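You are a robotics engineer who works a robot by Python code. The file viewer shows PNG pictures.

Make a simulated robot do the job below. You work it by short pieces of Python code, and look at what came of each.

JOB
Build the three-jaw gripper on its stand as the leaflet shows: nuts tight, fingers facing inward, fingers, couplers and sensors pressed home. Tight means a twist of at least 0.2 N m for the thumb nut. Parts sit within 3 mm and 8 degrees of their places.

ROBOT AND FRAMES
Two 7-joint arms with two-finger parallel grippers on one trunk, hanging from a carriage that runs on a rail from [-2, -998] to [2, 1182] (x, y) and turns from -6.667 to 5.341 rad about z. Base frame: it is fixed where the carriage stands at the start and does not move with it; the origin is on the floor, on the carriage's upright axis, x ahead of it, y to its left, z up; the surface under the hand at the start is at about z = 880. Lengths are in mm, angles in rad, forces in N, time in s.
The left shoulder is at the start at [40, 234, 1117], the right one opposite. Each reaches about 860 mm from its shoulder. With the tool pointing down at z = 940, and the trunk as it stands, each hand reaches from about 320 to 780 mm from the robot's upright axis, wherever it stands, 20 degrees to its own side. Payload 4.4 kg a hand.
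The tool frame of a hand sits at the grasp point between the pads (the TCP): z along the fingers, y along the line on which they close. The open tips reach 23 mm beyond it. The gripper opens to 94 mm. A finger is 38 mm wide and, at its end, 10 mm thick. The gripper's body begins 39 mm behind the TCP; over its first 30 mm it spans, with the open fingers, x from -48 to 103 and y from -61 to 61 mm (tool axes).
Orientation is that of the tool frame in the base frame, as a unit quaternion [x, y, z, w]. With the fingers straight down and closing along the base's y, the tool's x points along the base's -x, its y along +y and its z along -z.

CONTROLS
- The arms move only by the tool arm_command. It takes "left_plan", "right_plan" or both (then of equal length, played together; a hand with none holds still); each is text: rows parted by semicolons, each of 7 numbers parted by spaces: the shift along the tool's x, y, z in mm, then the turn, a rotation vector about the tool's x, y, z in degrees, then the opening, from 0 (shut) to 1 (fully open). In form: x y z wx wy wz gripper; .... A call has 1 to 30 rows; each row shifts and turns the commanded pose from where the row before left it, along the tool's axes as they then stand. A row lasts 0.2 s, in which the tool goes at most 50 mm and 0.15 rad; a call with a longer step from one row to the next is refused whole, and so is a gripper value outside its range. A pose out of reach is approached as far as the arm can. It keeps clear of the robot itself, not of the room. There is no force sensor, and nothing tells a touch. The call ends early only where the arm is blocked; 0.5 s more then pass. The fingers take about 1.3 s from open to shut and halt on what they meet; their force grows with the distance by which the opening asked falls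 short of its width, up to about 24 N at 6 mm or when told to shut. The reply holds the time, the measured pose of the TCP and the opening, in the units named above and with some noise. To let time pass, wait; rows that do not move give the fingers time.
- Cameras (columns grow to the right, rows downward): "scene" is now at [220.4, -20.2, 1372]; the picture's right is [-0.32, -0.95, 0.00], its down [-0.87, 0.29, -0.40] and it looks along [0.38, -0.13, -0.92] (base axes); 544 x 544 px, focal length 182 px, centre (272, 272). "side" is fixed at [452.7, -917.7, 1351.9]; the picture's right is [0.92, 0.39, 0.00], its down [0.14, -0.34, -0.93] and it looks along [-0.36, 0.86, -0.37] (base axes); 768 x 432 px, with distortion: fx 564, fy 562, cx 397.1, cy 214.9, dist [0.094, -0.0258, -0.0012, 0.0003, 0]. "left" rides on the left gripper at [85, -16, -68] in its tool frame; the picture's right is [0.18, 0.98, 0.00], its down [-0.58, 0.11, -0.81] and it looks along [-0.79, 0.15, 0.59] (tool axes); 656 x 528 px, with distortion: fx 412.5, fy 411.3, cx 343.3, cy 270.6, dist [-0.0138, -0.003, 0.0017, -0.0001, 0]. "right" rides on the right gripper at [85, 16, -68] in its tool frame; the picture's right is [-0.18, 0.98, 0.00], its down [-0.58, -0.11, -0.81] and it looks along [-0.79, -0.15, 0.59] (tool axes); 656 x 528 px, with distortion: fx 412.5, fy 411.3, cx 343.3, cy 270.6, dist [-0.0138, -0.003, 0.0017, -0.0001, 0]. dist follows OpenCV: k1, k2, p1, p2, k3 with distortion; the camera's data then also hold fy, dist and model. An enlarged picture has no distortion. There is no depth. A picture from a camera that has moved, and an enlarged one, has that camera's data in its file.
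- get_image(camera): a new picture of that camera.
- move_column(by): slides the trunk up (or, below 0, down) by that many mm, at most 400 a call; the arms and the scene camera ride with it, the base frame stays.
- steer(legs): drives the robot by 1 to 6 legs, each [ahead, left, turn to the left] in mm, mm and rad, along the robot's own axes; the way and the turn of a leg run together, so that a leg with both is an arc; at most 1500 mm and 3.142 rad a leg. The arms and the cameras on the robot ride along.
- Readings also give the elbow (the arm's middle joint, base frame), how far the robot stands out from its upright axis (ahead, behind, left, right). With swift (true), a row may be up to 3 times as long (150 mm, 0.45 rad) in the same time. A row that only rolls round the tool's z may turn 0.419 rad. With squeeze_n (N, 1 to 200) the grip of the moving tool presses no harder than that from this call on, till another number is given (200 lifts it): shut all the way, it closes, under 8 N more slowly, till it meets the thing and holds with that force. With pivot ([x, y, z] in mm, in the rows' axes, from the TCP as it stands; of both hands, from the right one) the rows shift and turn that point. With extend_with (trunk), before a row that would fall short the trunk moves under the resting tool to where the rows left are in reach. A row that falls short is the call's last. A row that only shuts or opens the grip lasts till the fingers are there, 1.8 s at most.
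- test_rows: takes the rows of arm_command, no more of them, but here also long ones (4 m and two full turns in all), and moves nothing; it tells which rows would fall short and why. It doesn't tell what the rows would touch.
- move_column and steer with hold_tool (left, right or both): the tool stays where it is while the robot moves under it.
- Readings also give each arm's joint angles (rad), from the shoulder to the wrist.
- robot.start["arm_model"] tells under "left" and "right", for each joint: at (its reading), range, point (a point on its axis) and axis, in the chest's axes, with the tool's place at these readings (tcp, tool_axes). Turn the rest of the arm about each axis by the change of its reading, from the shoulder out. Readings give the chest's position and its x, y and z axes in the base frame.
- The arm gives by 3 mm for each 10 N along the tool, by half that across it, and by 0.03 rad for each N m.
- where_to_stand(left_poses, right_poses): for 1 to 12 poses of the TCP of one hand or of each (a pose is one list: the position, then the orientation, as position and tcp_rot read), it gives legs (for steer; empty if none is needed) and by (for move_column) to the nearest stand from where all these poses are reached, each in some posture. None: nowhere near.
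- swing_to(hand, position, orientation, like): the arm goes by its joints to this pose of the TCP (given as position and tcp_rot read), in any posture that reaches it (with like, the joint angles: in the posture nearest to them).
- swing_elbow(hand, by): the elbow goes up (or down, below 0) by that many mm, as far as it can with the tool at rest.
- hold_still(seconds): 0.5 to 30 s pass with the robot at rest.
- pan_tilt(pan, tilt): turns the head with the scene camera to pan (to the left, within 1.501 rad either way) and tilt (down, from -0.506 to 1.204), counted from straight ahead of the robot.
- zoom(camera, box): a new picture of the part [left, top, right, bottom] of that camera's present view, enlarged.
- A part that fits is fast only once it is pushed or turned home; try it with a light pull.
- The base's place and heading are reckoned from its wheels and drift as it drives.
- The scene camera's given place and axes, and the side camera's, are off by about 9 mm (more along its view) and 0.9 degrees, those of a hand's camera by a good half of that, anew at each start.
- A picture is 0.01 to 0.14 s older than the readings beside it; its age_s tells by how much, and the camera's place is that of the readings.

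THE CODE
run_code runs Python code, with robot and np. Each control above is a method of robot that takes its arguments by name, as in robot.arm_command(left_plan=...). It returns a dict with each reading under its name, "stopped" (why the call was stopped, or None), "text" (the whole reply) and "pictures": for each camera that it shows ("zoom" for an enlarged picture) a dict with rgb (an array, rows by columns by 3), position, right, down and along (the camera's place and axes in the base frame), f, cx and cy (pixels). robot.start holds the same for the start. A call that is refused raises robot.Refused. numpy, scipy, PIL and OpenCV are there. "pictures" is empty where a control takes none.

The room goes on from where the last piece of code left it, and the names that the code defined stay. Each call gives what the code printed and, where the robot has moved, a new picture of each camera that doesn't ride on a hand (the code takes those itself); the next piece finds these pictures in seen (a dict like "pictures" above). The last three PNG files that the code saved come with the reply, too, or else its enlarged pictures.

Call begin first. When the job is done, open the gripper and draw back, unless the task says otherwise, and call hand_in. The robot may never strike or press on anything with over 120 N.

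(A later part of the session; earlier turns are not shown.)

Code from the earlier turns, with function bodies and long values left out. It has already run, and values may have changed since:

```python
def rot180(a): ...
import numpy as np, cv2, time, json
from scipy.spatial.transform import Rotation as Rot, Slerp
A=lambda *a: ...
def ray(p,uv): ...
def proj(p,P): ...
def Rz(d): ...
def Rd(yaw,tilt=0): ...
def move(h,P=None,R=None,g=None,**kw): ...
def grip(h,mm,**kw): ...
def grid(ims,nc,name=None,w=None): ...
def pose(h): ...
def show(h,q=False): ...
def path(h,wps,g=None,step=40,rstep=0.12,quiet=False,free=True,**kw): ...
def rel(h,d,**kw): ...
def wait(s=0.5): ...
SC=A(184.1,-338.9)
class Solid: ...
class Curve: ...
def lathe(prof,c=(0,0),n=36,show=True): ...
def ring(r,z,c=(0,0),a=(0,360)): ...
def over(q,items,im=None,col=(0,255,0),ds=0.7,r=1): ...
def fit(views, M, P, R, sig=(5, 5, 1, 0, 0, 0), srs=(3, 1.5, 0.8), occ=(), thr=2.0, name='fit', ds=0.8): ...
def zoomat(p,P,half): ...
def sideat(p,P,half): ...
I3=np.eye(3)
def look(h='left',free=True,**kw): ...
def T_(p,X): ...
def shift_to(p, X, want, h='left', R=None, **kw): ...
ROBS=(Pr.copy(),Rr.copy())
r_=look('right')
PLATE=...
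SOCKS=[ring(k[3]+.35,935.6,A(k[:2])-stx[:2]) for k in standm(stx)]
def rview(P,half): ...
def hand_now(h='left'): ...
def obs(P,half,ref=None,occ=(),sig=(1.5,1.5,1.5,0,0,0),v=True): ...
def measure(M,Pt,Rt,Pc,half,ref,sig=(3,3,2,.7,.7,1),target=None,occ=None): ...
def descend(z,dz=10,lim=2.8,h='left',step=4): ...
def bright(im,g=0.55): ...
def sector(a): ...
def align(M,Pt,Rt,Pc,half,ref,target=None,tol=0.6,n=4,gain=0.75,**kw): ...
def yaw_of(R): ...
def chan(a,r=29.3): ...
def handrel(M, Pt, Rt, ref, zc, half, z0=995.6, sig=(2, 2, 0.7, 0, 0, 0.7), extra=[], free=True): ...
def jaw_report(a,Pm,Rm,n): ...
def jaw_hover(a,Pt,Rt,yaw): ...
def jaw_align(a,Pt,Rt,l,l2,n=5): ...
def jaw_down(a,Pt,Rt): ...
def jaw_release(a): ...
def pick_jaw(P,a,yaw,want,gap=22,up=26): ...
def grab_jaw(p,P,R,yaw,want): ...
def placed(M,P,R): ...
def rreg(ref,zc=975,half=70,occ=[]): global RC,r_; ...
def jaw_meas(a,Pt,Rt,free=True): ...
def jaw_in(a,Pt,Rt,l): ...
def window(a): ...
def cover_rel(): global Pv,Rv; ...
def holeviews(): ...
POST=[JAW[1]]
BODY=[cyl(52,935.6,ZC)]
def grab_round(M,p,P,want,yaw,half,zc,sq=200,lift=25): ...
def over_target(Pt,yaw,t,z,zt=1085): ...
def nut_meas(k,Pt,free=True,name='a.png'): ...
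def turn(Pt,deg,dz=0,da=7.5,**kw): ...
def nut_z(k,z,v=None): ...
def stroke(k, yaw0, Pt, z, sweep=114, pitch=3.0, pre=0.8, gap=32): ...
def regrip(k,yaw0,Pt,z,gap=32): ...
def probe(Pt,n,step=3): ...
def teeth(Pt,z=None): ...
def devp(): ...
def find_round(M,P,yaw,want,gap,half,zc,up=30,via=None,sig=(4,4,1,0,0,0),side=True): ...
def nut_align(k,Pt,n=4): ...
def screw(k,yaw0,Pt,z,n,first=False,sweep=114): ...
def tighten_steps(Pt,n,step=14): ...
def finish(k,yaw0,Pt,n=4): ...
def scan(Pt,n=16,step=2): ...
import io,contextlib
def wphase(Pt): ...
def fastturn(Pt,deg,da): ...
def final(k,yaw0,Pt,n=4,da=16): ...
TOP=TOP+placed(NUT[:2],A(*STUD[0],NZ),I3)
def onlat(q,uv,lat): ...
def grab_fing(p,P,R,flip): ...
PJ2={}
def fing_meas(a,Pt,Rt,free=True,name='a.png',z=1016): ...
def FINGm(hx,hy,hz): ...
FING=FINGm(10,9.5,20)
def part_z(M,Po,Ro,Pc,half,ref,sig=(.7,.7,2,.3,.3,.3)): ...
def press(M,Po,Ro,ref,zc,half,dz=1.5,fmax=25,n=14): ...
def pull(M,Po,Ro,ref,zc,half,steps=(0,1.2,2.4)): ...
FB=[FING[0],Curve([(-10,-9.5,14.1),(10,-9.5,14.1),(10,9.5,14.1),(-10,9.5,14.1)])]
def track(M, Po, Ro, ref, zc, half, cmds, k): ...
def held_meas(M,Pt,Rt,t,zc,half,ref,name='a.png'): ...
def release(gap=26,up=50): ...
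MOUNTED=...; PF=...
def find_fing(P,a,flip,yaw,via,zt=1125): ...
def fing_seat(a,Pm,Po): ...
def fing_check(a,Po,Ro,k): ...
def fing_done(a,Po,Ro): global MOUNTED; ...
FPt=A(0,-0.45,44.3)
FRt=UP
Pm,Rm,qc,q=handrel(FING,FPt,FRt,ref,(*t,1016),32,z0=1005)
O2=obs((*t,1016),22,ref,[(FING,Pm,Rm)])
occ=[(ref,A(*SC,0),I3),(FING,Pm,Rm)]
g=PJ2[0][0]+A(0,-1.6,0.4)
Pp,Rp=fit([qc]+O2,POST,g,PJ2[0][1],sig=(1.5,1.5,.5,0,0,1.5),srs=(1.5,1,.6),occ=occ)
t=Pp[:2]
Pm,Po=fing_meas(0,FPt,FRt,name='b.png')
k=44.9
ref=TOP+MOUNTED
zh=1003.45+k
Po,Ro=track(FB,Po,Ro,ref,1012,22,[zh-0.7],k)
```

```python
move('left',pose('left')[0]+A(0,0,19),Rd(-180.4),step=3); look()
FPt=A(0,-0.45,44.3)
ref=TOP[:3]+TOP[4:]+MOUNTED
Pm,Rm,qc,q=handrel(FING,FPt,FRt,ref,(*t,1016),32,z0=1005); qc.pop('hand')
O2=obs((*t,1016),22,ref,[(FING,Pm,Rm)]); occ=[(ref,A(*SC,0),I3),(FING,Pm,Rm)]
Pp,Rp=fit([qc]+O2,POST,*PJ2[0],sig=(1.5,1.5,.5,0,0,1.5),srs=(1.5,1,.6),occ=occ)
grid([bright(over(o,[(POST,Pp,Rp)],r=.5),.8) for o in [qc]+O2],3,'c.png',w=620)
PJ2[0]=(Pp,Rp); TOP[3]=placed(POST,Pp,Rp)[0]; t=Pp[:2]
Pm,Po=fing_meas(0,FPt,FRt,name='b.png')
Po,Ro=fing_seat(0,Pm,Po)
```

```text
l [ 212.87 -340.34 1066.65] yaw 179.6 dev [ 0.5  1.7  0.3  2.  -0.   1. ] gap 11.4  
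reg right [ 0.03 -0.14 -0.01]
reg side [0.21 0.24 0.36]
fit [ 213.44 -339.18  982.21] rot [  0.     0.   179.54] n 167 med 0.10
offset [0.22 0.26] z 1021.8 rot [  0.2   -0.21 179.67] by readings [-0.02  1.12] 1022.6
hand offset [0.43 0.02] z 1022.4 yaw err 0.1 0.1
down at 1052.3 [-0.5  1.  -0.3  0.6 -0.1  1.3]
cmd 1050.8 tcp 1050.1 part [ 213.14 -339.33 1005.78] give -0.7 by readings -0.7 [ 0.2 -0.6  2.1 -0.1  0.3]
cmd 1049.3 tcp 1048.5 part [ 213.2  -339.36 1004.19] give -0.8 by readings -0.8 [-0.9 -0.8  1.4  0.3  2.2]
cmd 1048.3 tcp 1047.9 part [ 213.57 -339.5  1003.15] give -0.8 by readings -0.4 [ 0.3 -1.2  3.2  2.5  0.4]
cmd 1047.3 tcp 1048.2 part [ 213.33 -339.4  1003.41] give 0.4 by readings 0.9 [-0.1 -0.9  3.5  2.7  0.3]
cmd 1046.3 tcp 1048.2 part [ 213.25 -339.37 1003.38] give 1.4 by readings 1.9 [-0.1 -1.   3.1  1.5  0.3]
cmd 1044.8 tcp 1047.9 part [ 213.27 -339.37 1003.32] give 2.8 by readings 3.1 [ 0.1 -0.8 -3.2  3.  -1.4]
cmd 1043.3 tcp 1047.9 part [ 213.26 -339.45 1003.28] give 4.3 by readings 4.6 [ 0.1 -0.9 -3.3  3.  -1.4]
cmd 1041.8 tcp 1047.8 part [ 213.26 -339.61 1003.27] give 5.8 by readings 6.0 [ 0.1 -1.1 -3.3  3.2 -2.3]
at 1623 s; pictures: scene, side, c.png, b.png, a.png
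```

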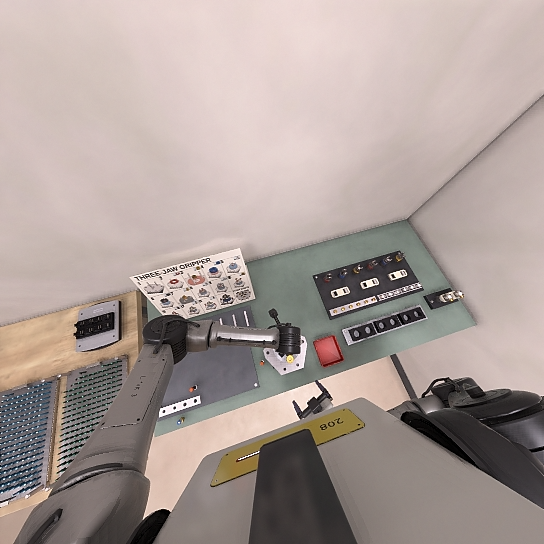

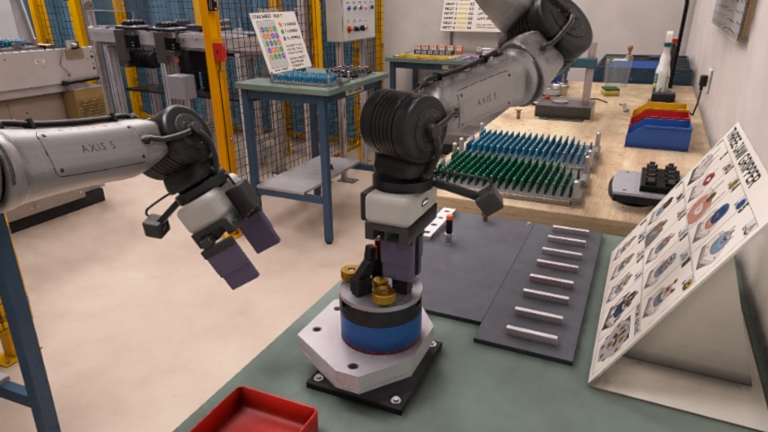

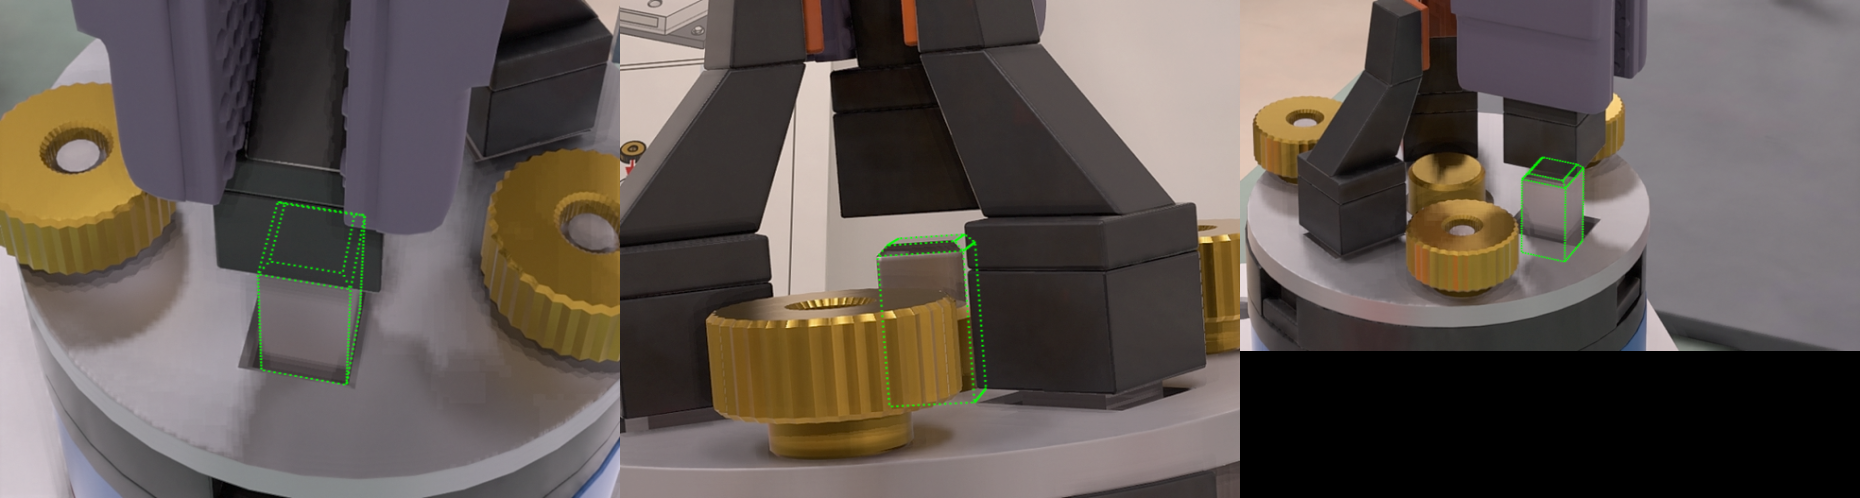

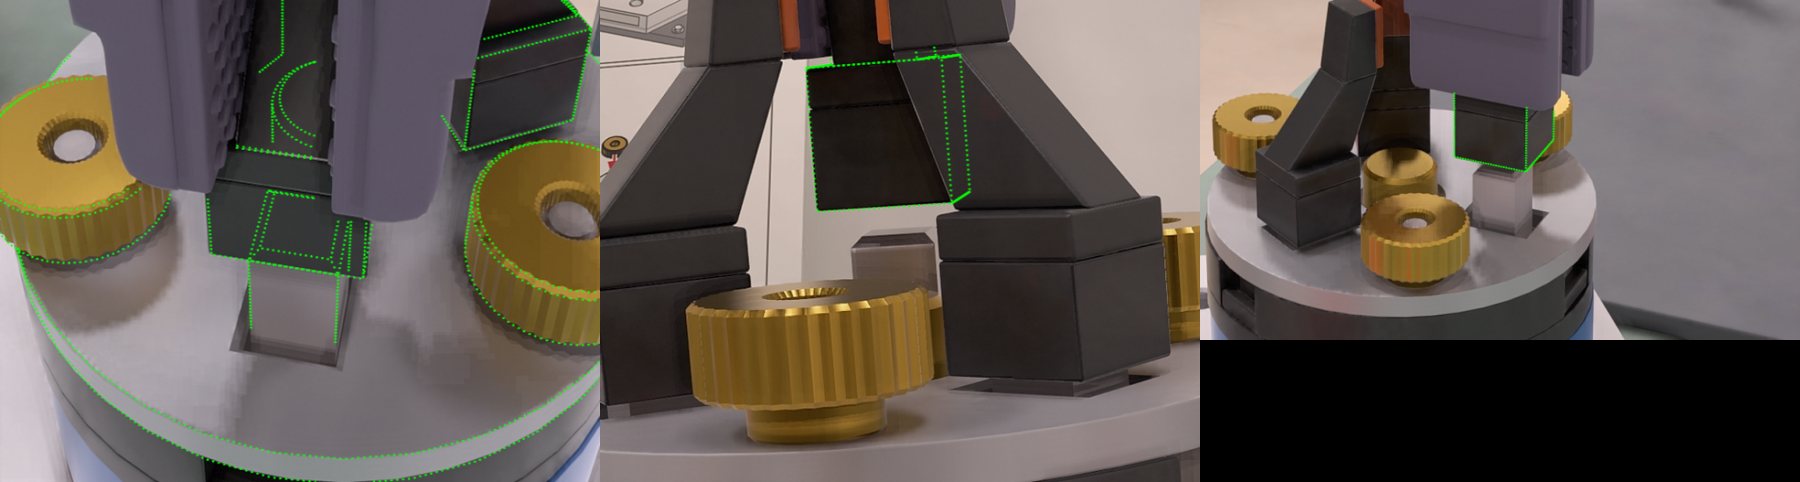

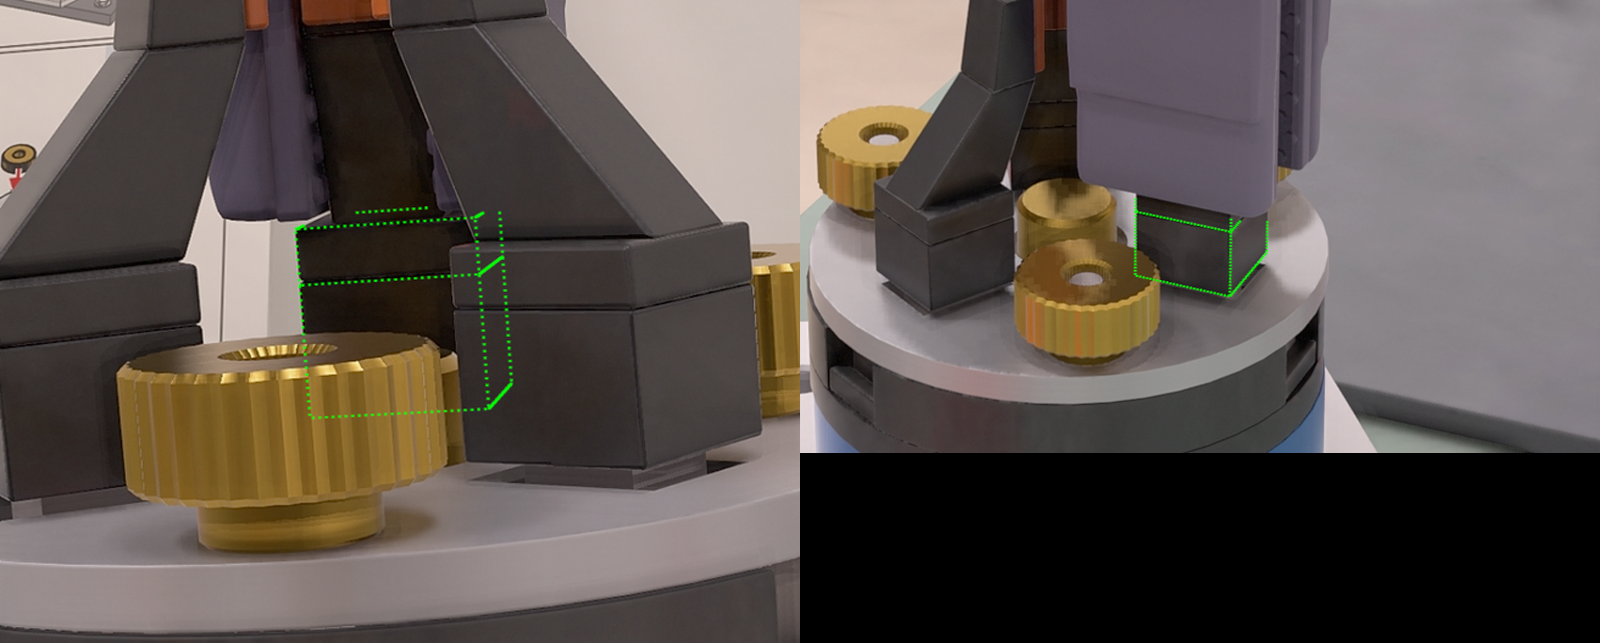

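```python
Po,Ro=track(FB,Po,Ro,TOP+MOUNTED,1012,22,[1040.3,1046.6],44.4)
fing_done(0,Po,Ro)
for a in PF: print(a,Rz(-a)@(PF[a][0]-A(*SC,0)),np.degrees(Rot.from_matrix(PF[a][1]@Rz(-a-180)).as_rotvec()))
```

```text
cmd 1040.3 tcp 1047.7 part [ 213.2  -339.68 1003.28] give 7.4 by readings 7.4 [-0.  -1.2 -4.5  2.8 -2.3]
cmd 1046.6 tcp 1047.6 part [ 213.15 -339.46 1003.4 ] give 1.2 by readings 1.0 [-0.1 -0.7 -9.9  2.3 -0.5]
gap 23.3
gap 23.3
l [ 213.   -339.71 1096.6 ] yaw 179.6 dev [-0.   0.3 -0.9 -1.4 -2.1  1.3] gap 23.3  
reg right [ 0.03 -0.15 -0.04]
reg side [0.19 0.23 0.35]
fit [ 213.22 -339.7  1003.42] rot [  0.1   -0.59 179.7 ] n 635 med 0.12
240 [  29.52    0.15 1003.51] [-0.2   0.33 -0.34]
120 [  28.5    -0.27 1003.54] [ 0.35 -0.12 -0.06]
0 [  29.12   -0.8  1003.42] [ 0.38  0.06 -0.3 ]
at 1628 s; pictures: scene, side, a.png
```

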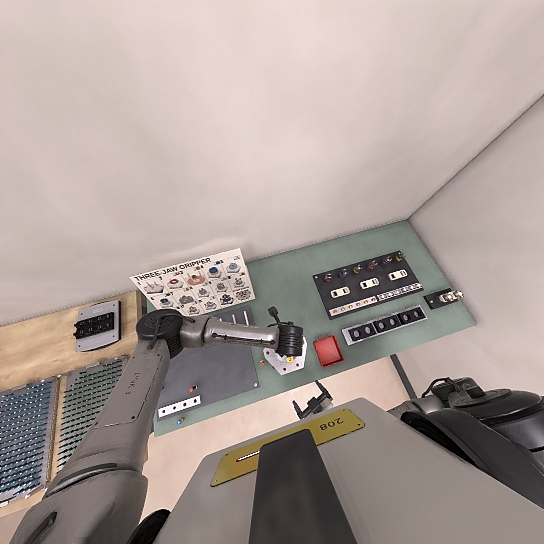

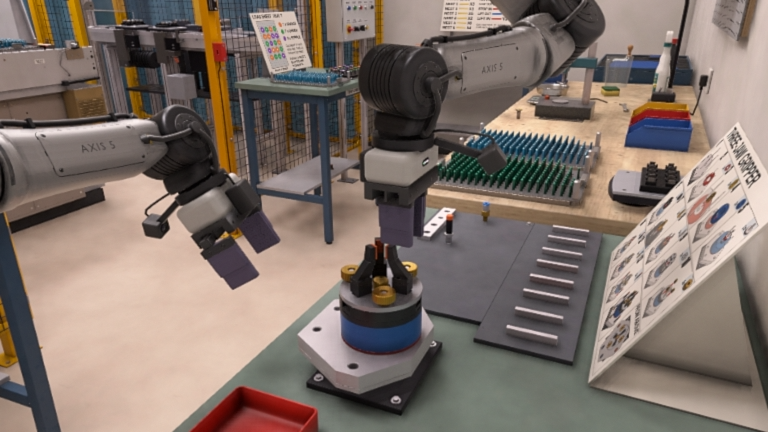

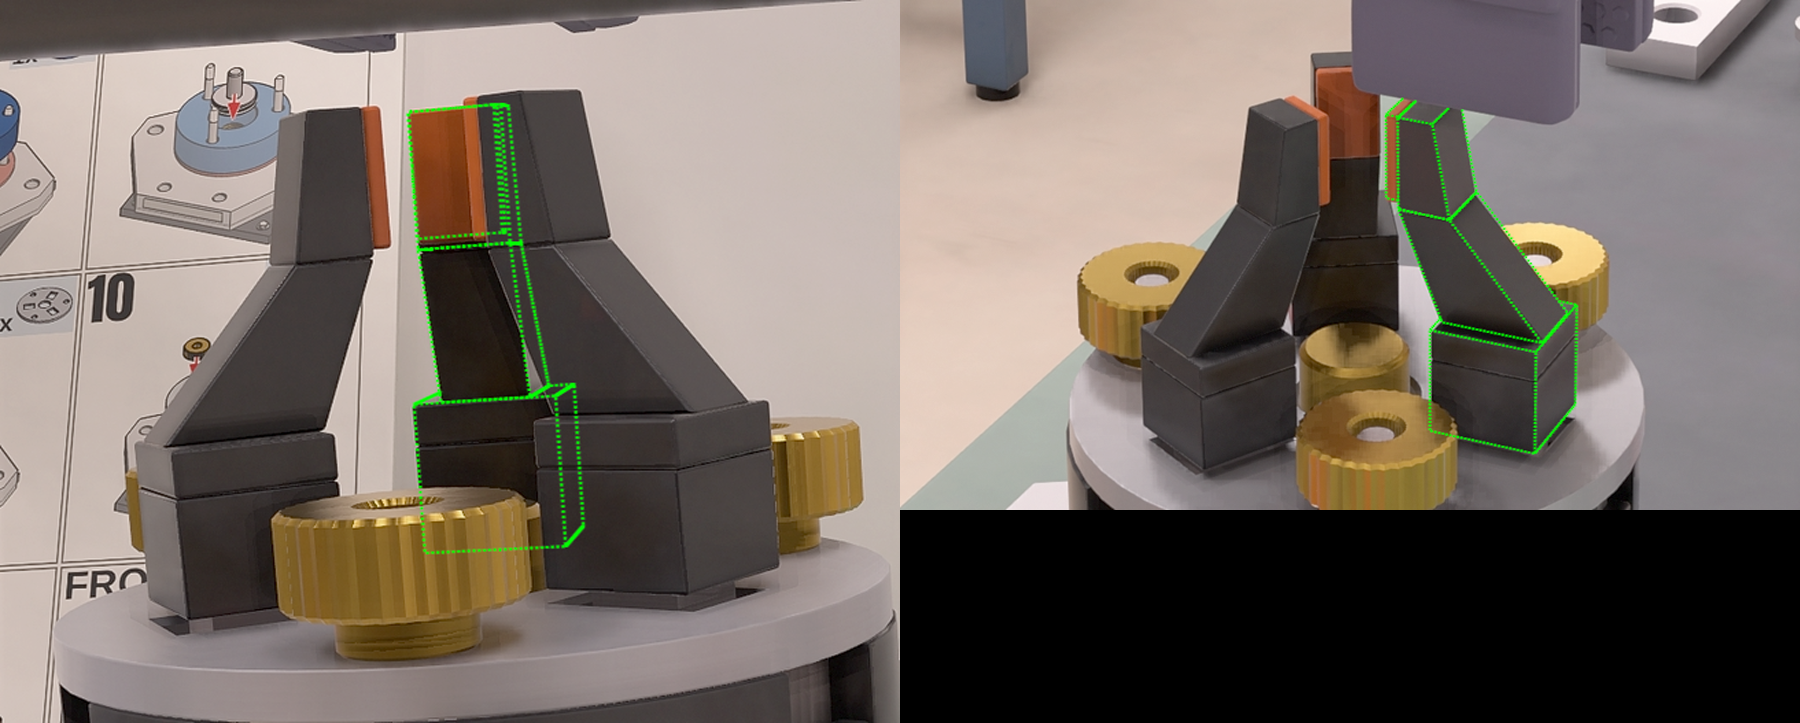

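```python
path('left',[((213,-339,1125),None),((215,-220,1125),Rd(-150)),((200,0,1080),Rd(-70)),((170,205,1010),Rd(0,-15))],g=40/94,step=35); show('left',True)
ROBS2=(ROBS[0]+A(-60,-110,-25),Rd(40,-30))
move('right',*ROBS2,step=20); show('right',True)
FULL=PLATE+SOCKS+BODY+TOP[9:]+MOUNTED
qq=rreg(FULL,zc=975,half=85)
p=look(); q=zoomat(p,A(175,210,910),50); so=sideat(p,A(175,210,910),40)
grid([over(qq,[(FULL,(*SC,0),I3)],r=.6),rot180(r_['rgb']),rot180(q['rgb']),so['rgb']],2,'a.png',w=800)
```

```text
l [ 170.  205. 1010.] yaw 0.0 dev [ 1.   0.9 -3.  -2.2  1.2  1.7] gap 39.6  
l [ 170.  205. 1010.] yaw 0.0 dev [ 1.   0.9 -3.  -2.2  1.2  1.7] gap 39.6 [ 0.    1.43 -1.3   1.89  0.02 -0.46  1.51] 
r [ -53.41 -473.23 1006.61] yaw 40.0 dev [-2.3  0.  -2.4  4.2  1.6  2.8] gap 94.0  
r [ -53.41 -473.23 1006.61] yaw 40.0 dev [-2.3  0.  -2.4  4.2  1.6  2.8] gap 94.0 [-0.28  0.94 -1.7   2.02 -0.99 -0.99  1.42] 
rreg [ 184.81 -338.24  969.19] rot [ 0.15 -0.05  0.  ] n 1532 med 0.18
at 1637 s; pictures: scene, side, a.png
```

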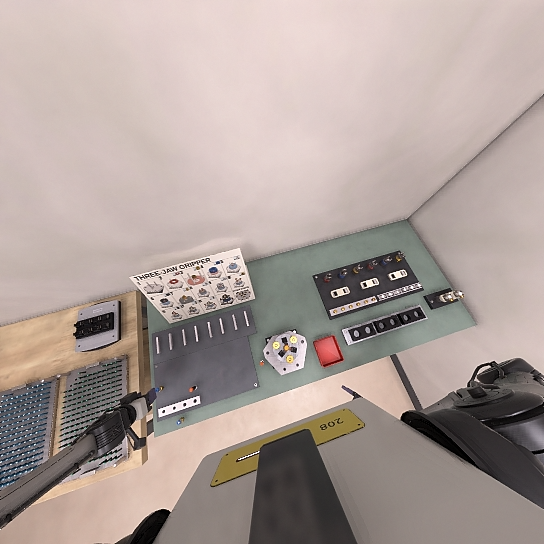

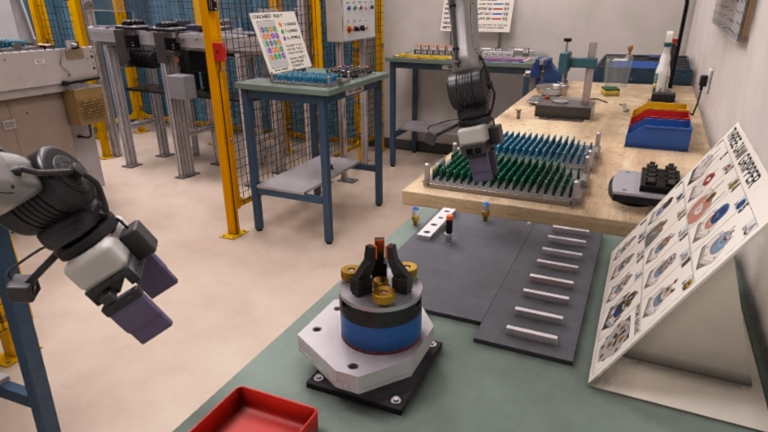

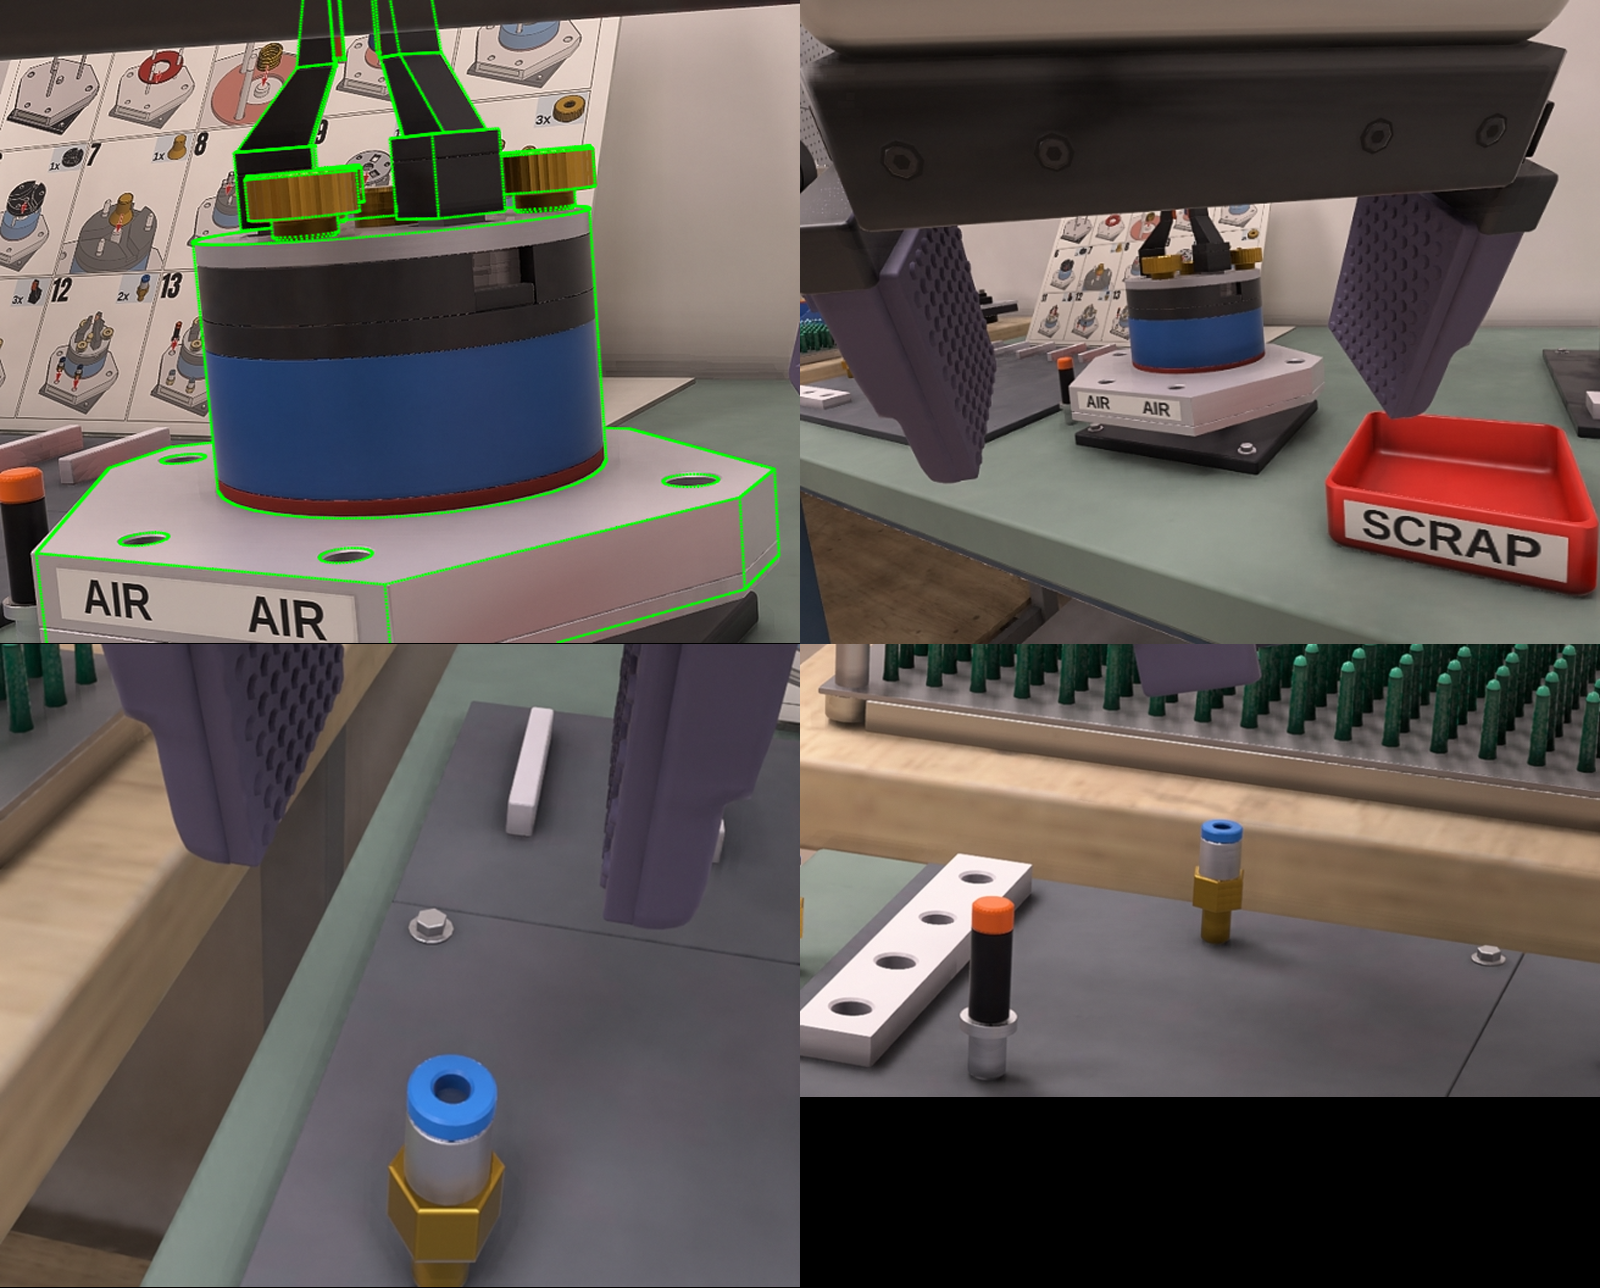

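```python
def rawpx(q,u,v,w):
    H,W=q['rgb'].shape[:2]; s=W/w; u,v=u*s,v*s
    return A(u,v) if q.get('cam') in('side','scene') else A(W-1-u,H-1-v)
def tri2(obs_):
    M=np.zeros((3,3)); b=np.zeros(3)
    for q,uv in obs_:
        d=np.ravel(ray(q,uv[None])); d/=np.linalg.norm(d); N=I3-np.outer(d,d); M+=N; b+=N@q['position']
    return np.linalg.solve(M,b)
Ct=tri2([(q,rawpx(q,452,444,800)),(so,rawpx(so,421,182,800))]); print(Ct)
RT=Rd(0,-15)
move('left',(Ct[0]-10,Ct[1],Ct[2]+38),RT,step=12); p=look(); c=A(Ct[0],Ct[1],910); q=zoomat(p,c,30); so=sideat(p,c,28)
def sil(q,c,zs,rs,a0=0):
    # rectified picture on the upright plane through c that faces the camera
    d=c-q['position']; d[2]=0; d/=np.linalg.norm(d); e=A(d[1],-d[0],0); s=14
    U,Vv=np.meshgrid(np.arange(-rs*s,rs*s)/s,np.arange(zs[1]*s,zs[0]*s,-1)/s)
    X=A(c[0],c[1],0)+U[...,None]*e+Vv[...,None]*A(0,0,1); uv=proj(q,X.reshape(-1,3)).reshape(U.shape+(2,)).astype(np.float32)
    im=cv2.remap(q['rgb'],uv[...,0],uv[...,1],cv2.INTER_CUBIC).copy()
    for z in range(int(zs[0]),int(zs[1])+1):
        y=int((zs[1]-z)*s); cv2.line(im,(0,y),(14 if z%5==0 else 6,y),(255,255,0),1)
        if z%5==0: cv2.putText(im,str(z),(16,y+4),0,.45,(255,255,0),1)
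    for r in range(-rs,rs+1): cv2.line(im,((r+rs)*s,0),((r+rs)*s,16 if r%5==0 else 7),(255,255,0),1)
    return im
grid([bright(sil(o,c,(880,945),18),.8) for o in(q,so)],2,'a.png',w=504); grid([rot180(q['rgb']),so['rgb']],2,'b.png',w=800)
print([np.degrees(np.arcsin((o['position']-c)[2]/np.linalg.norm(o['position']-c))) for o in(q,so)])
```

```text
[181.48 203.72 929.6 ]
l [171.48 203.72 967.6 ] yaw 0.0 dev [ 1.3 -2.1 -0.9 -4.  -3.  -0.5] gap 39.6  
[np.float64(40.122500556064125), np.float64(20.80279350072373)]
at 1639 s; pictures: scene, side, a.png, b.png
```

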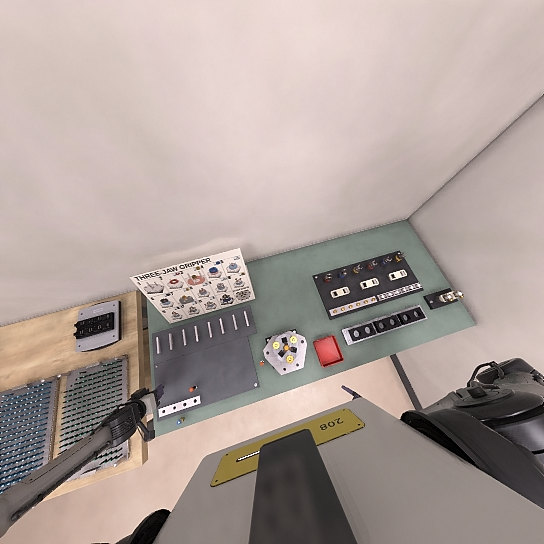

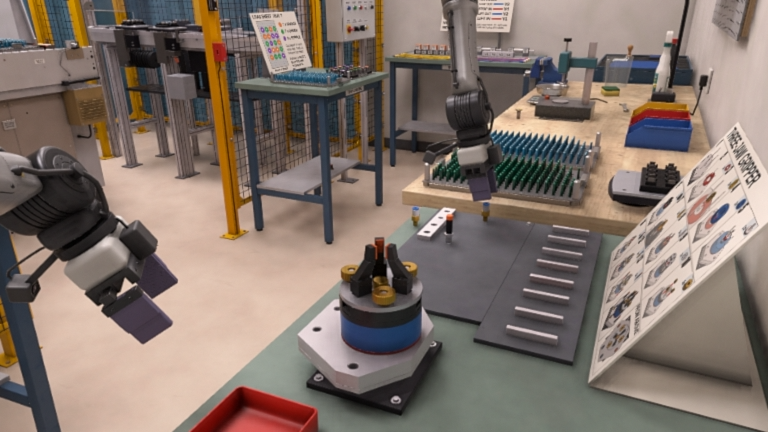

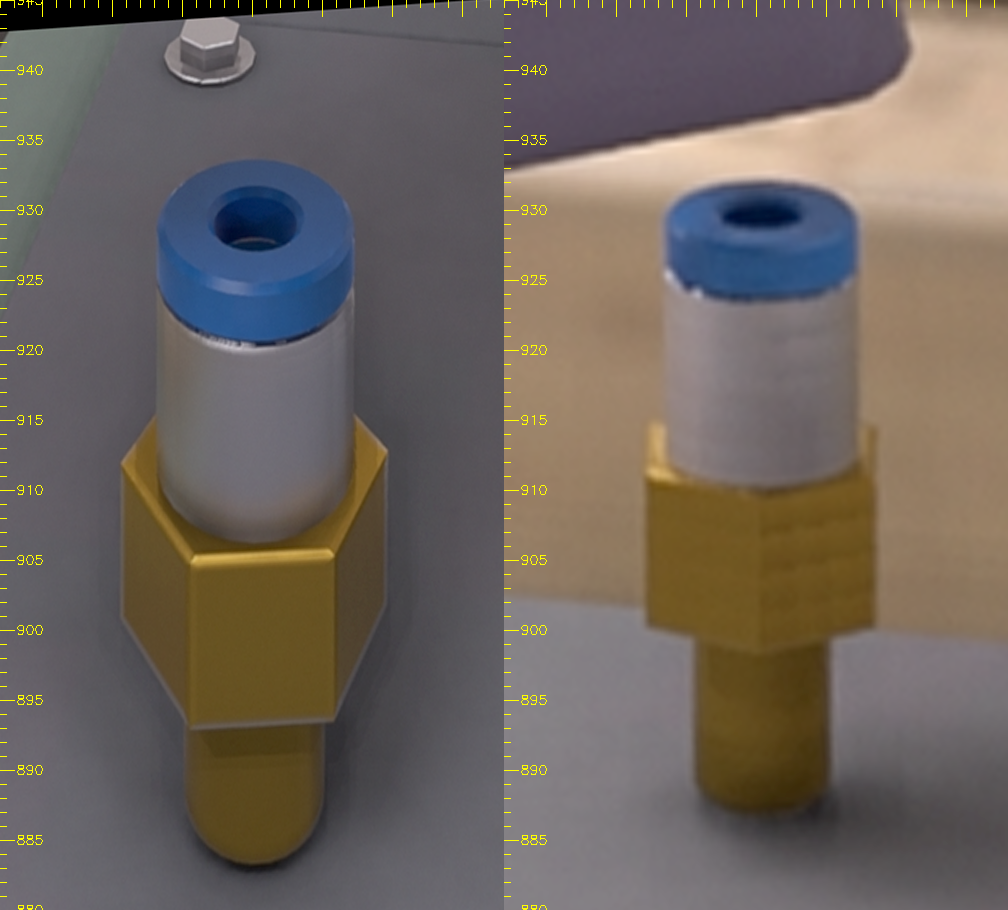

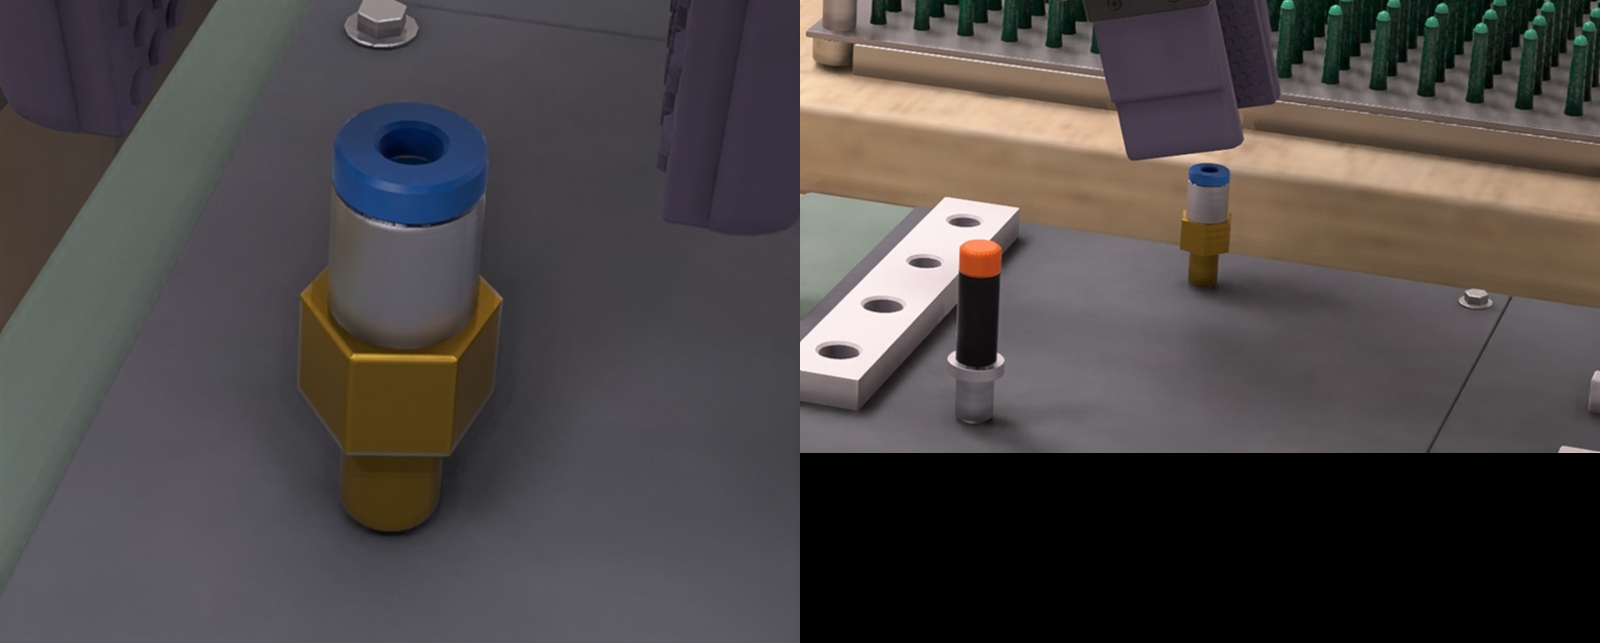

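```python
HEX=Solid([(9.5*np.cos(a),9.5*np.sin(a),z) for a in np.arange(6)*np.pi/3 for z in(13,24)])
COUP=[lathe([(3.9,0),(4.9,1),(4.9,13)]),HEX,lathe([(7,24),(7,40.3),(6.3,41)]),ring(7.05,37),ring(3.1,41.05)]
def fit_hex(vs,P,sig=(2,2,1,0,0,8),**kw):
    best=None
    for a in range(0,60,10):
        with contextlib.redirect_stdout(io.StringIO()) as f: Pq,Rq=fit(vs,COUP,P,Rz(a),sig=sig,srs=(2,1,.6),**kw)
        s=f.getvalue().split(); n=int(s[s.index('n')+1]); m=float(s[-1]); sc_=n/(m+.15)
        if best is None or sc_>best[0]: best=(sc_,Pq,Rq,n,m)
    print('coupler',best[1],yaw_of(best[2]),best[3:]); return best[1],best[2]
Pc,Rc_=fit_hex([q,so],A(181.5,203.5,888.5))
ims=[bright(over(o,[(COUP,Pc,Rc_)],r=.6),.7) for o in(q,so)]
CW=A(0,-0.4,23)+RT.T@A(0,0,-27.5); print(CW)
shift_to(p,Pc,CW+RT.T@A(0,0,-3),R=RT,step=6,g=30/94)
p=look(); q=zoomat(p,Pc+A(0,0,22),30); so=sideat(p,Pc+A(0,0,22),28)
Pc,Rc_=fit([q,so],COUP,Pc,Rc_,sig=(2,2,1,0,0,2),srs=(2,1,.6)); print(RT@(T_(p,Pc)-CW))
grid(ims+[bright(over(o,[(COUP,Pc,Rc_)],r=.6),.7) for o in(q,so)],2,'a.png',w=750)
```

```text
coupler [181.86 203.58 888.43] 42.227443275599306 (574, 0.12)
[ 7.12 -0.4  49.56]
l [175.6  204.32 941.29] yaw 0.0 dev [ 0.1 -0.4 -1.5 -1.7  1.2 -2.2] gap 29.6  
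fit [181.99 203.23 888.37] rot [ 0.    0.   42.29] n 432 med 0.09
[ 0.7   0.22 -2.63]
at 1641 s; pictures: scene, side, a.png
```

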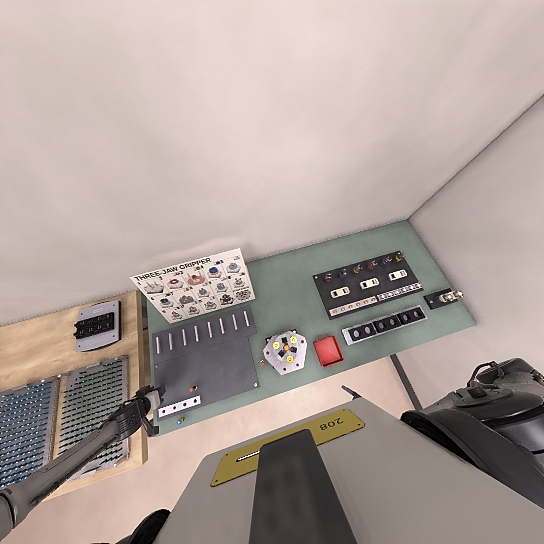

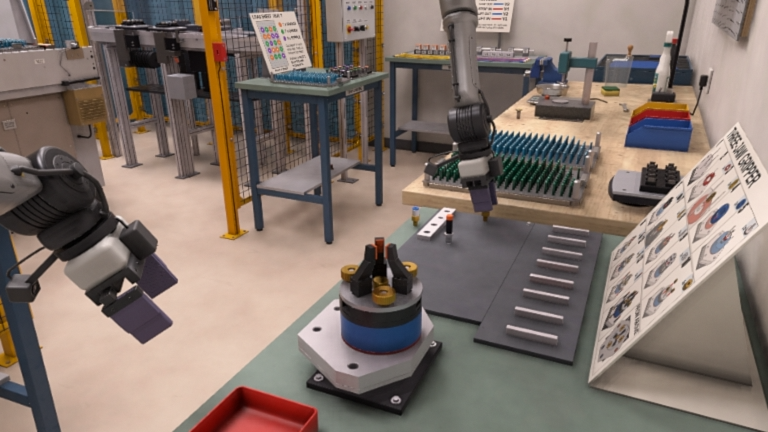

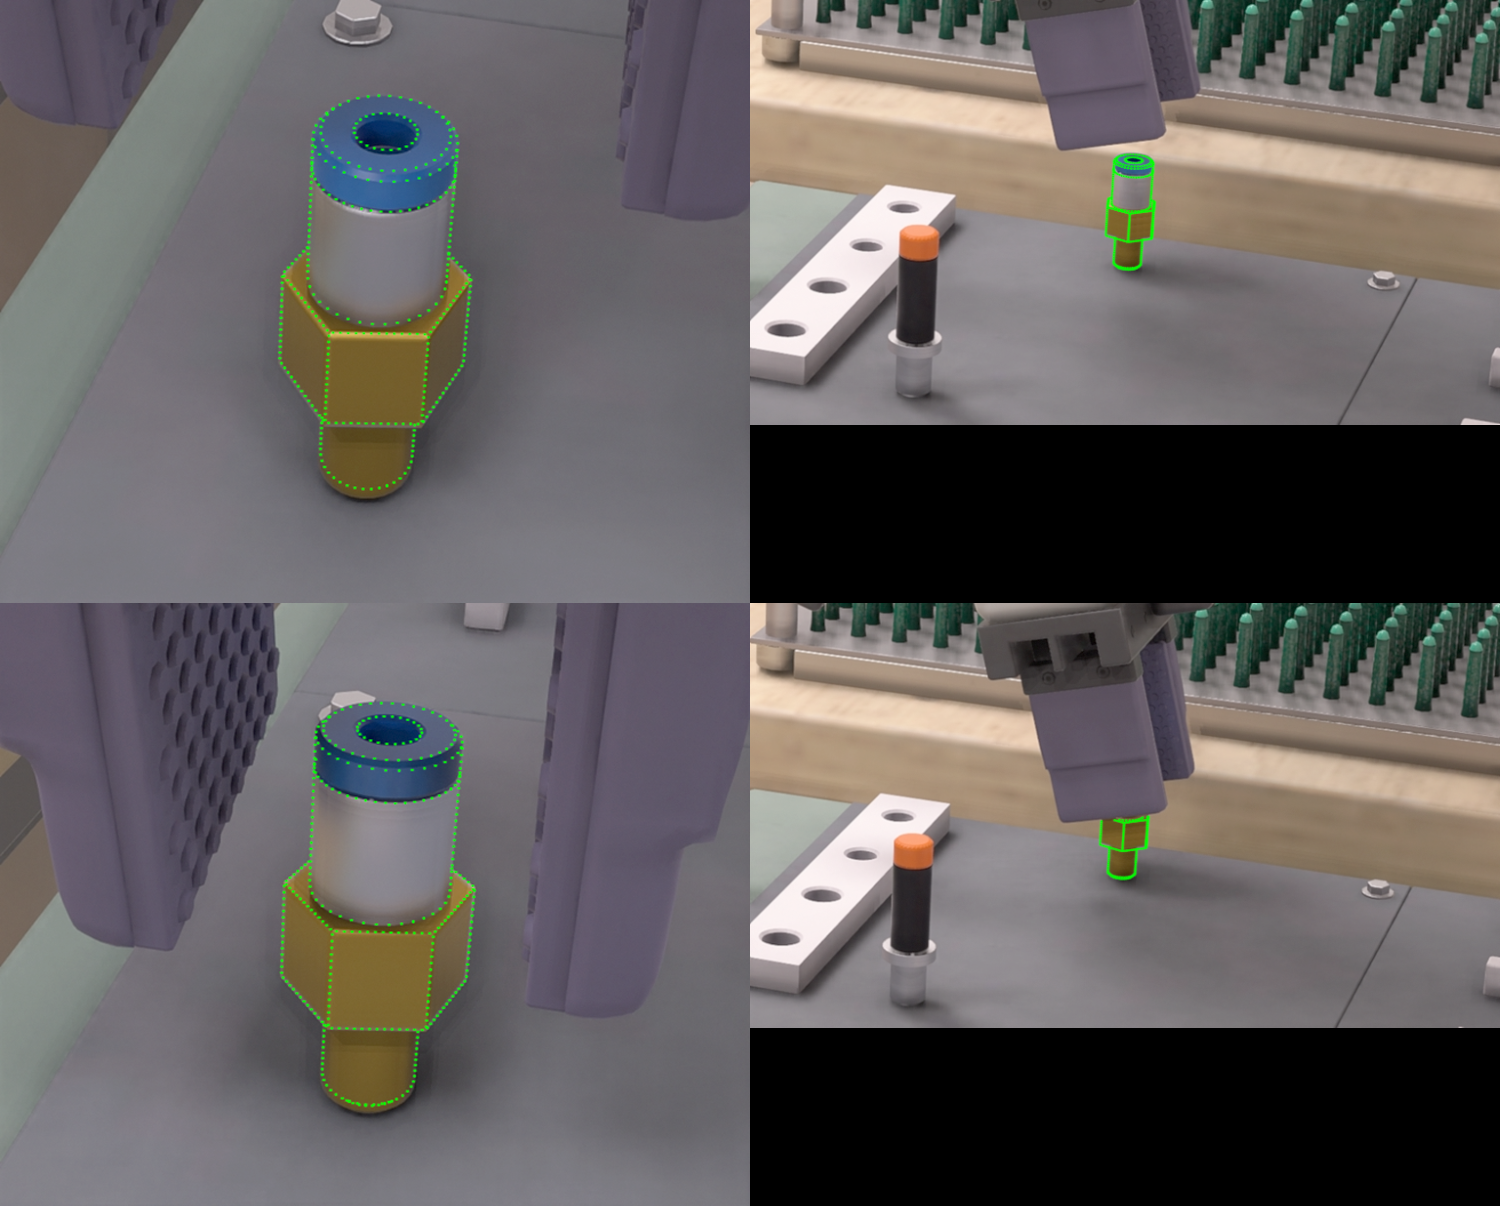

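```python
COUP[0]=lathe([(4.1,-0.8),(4.9,0),(4.9,13)])
def grab_tilt(M,p,P,R,W,zc,half):
    Rg=pose('left')[1]
    for i in range(3):
        e=Rg@(T_(p,P)-W)
        if abs(e[2])<0.9 and abs((T_(p,P)-W)[1])<0.8 and np.linalg.norm(e[:2])<2: break
        shift_to(p,P,W,step=3); p=look(); q=zoomat(p,P+A(0,0,zc),half)
        P,R=fit([q],M,P,R,sig=(2,2,.5,0,0,2),srs=(2,1,.6)); print(Rg@(T_(p,P)-W))
    Pt0=T_(p,P); Rt0=p['tool'][1].T@R
    grip('left',0,squeeze_n=200); wait(0.5); rel('left',(0,0,25),step=8)
    p=look(); Pw=p['tool'][0]+p['tool'][1]@A(Pt0[0],-0.4,Pt0[2]); q=zoomat(p,Pw+A(0,0,zc),half); so=sideat(p,Pw+A(0,0,zc),half)
    P,R=fit([q],M,Pw,p['tool'][1]@Rt0,sig=(1,1,.6,1.5,1.5,4),srs=(2,1,.6)); Pt=T_(p,P); Rt=p['tool'][1].T@R; print('in tool',Pt0,Pt,'axis',R[:,2])
    grid([bright(over(o,[(M,P,R)],r=.6),.7) for o in(q,so)],2,'a.png',w=800)
    return Pt,Rt
KPt,KRt=grab_tilt(COUP,p,Pc,Rc_,CW,22,30)
```

```text
l [176.18 203.92 938.21] yaw -0.1 dev [ 0.1  1.7  1.4 -2.6  0.  -1. ] gap 29.6  
fit [182.84 203.32 888.59] rot [ 0.    0.   42.21] n 335 med 0.09
[ 0.5 -0.6 -0.8]
gap 12.8
l [176.4  204.39 963.94] yaw -0.1 dev [-0.5 -0.4 -0.6 -1.4 -0.  -0.3] gap 12.9  
fit [182.58 203.56 913.54] rot [-0.55  0.11 42.1 ] n 168 med 0.08
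in tool [ 6.84 -1.   50.47] [ 6.73 -0.6  50.36] axis [-0.    0.01  1.  ]
at 1645 s; pictures: scene, side, a.png
```

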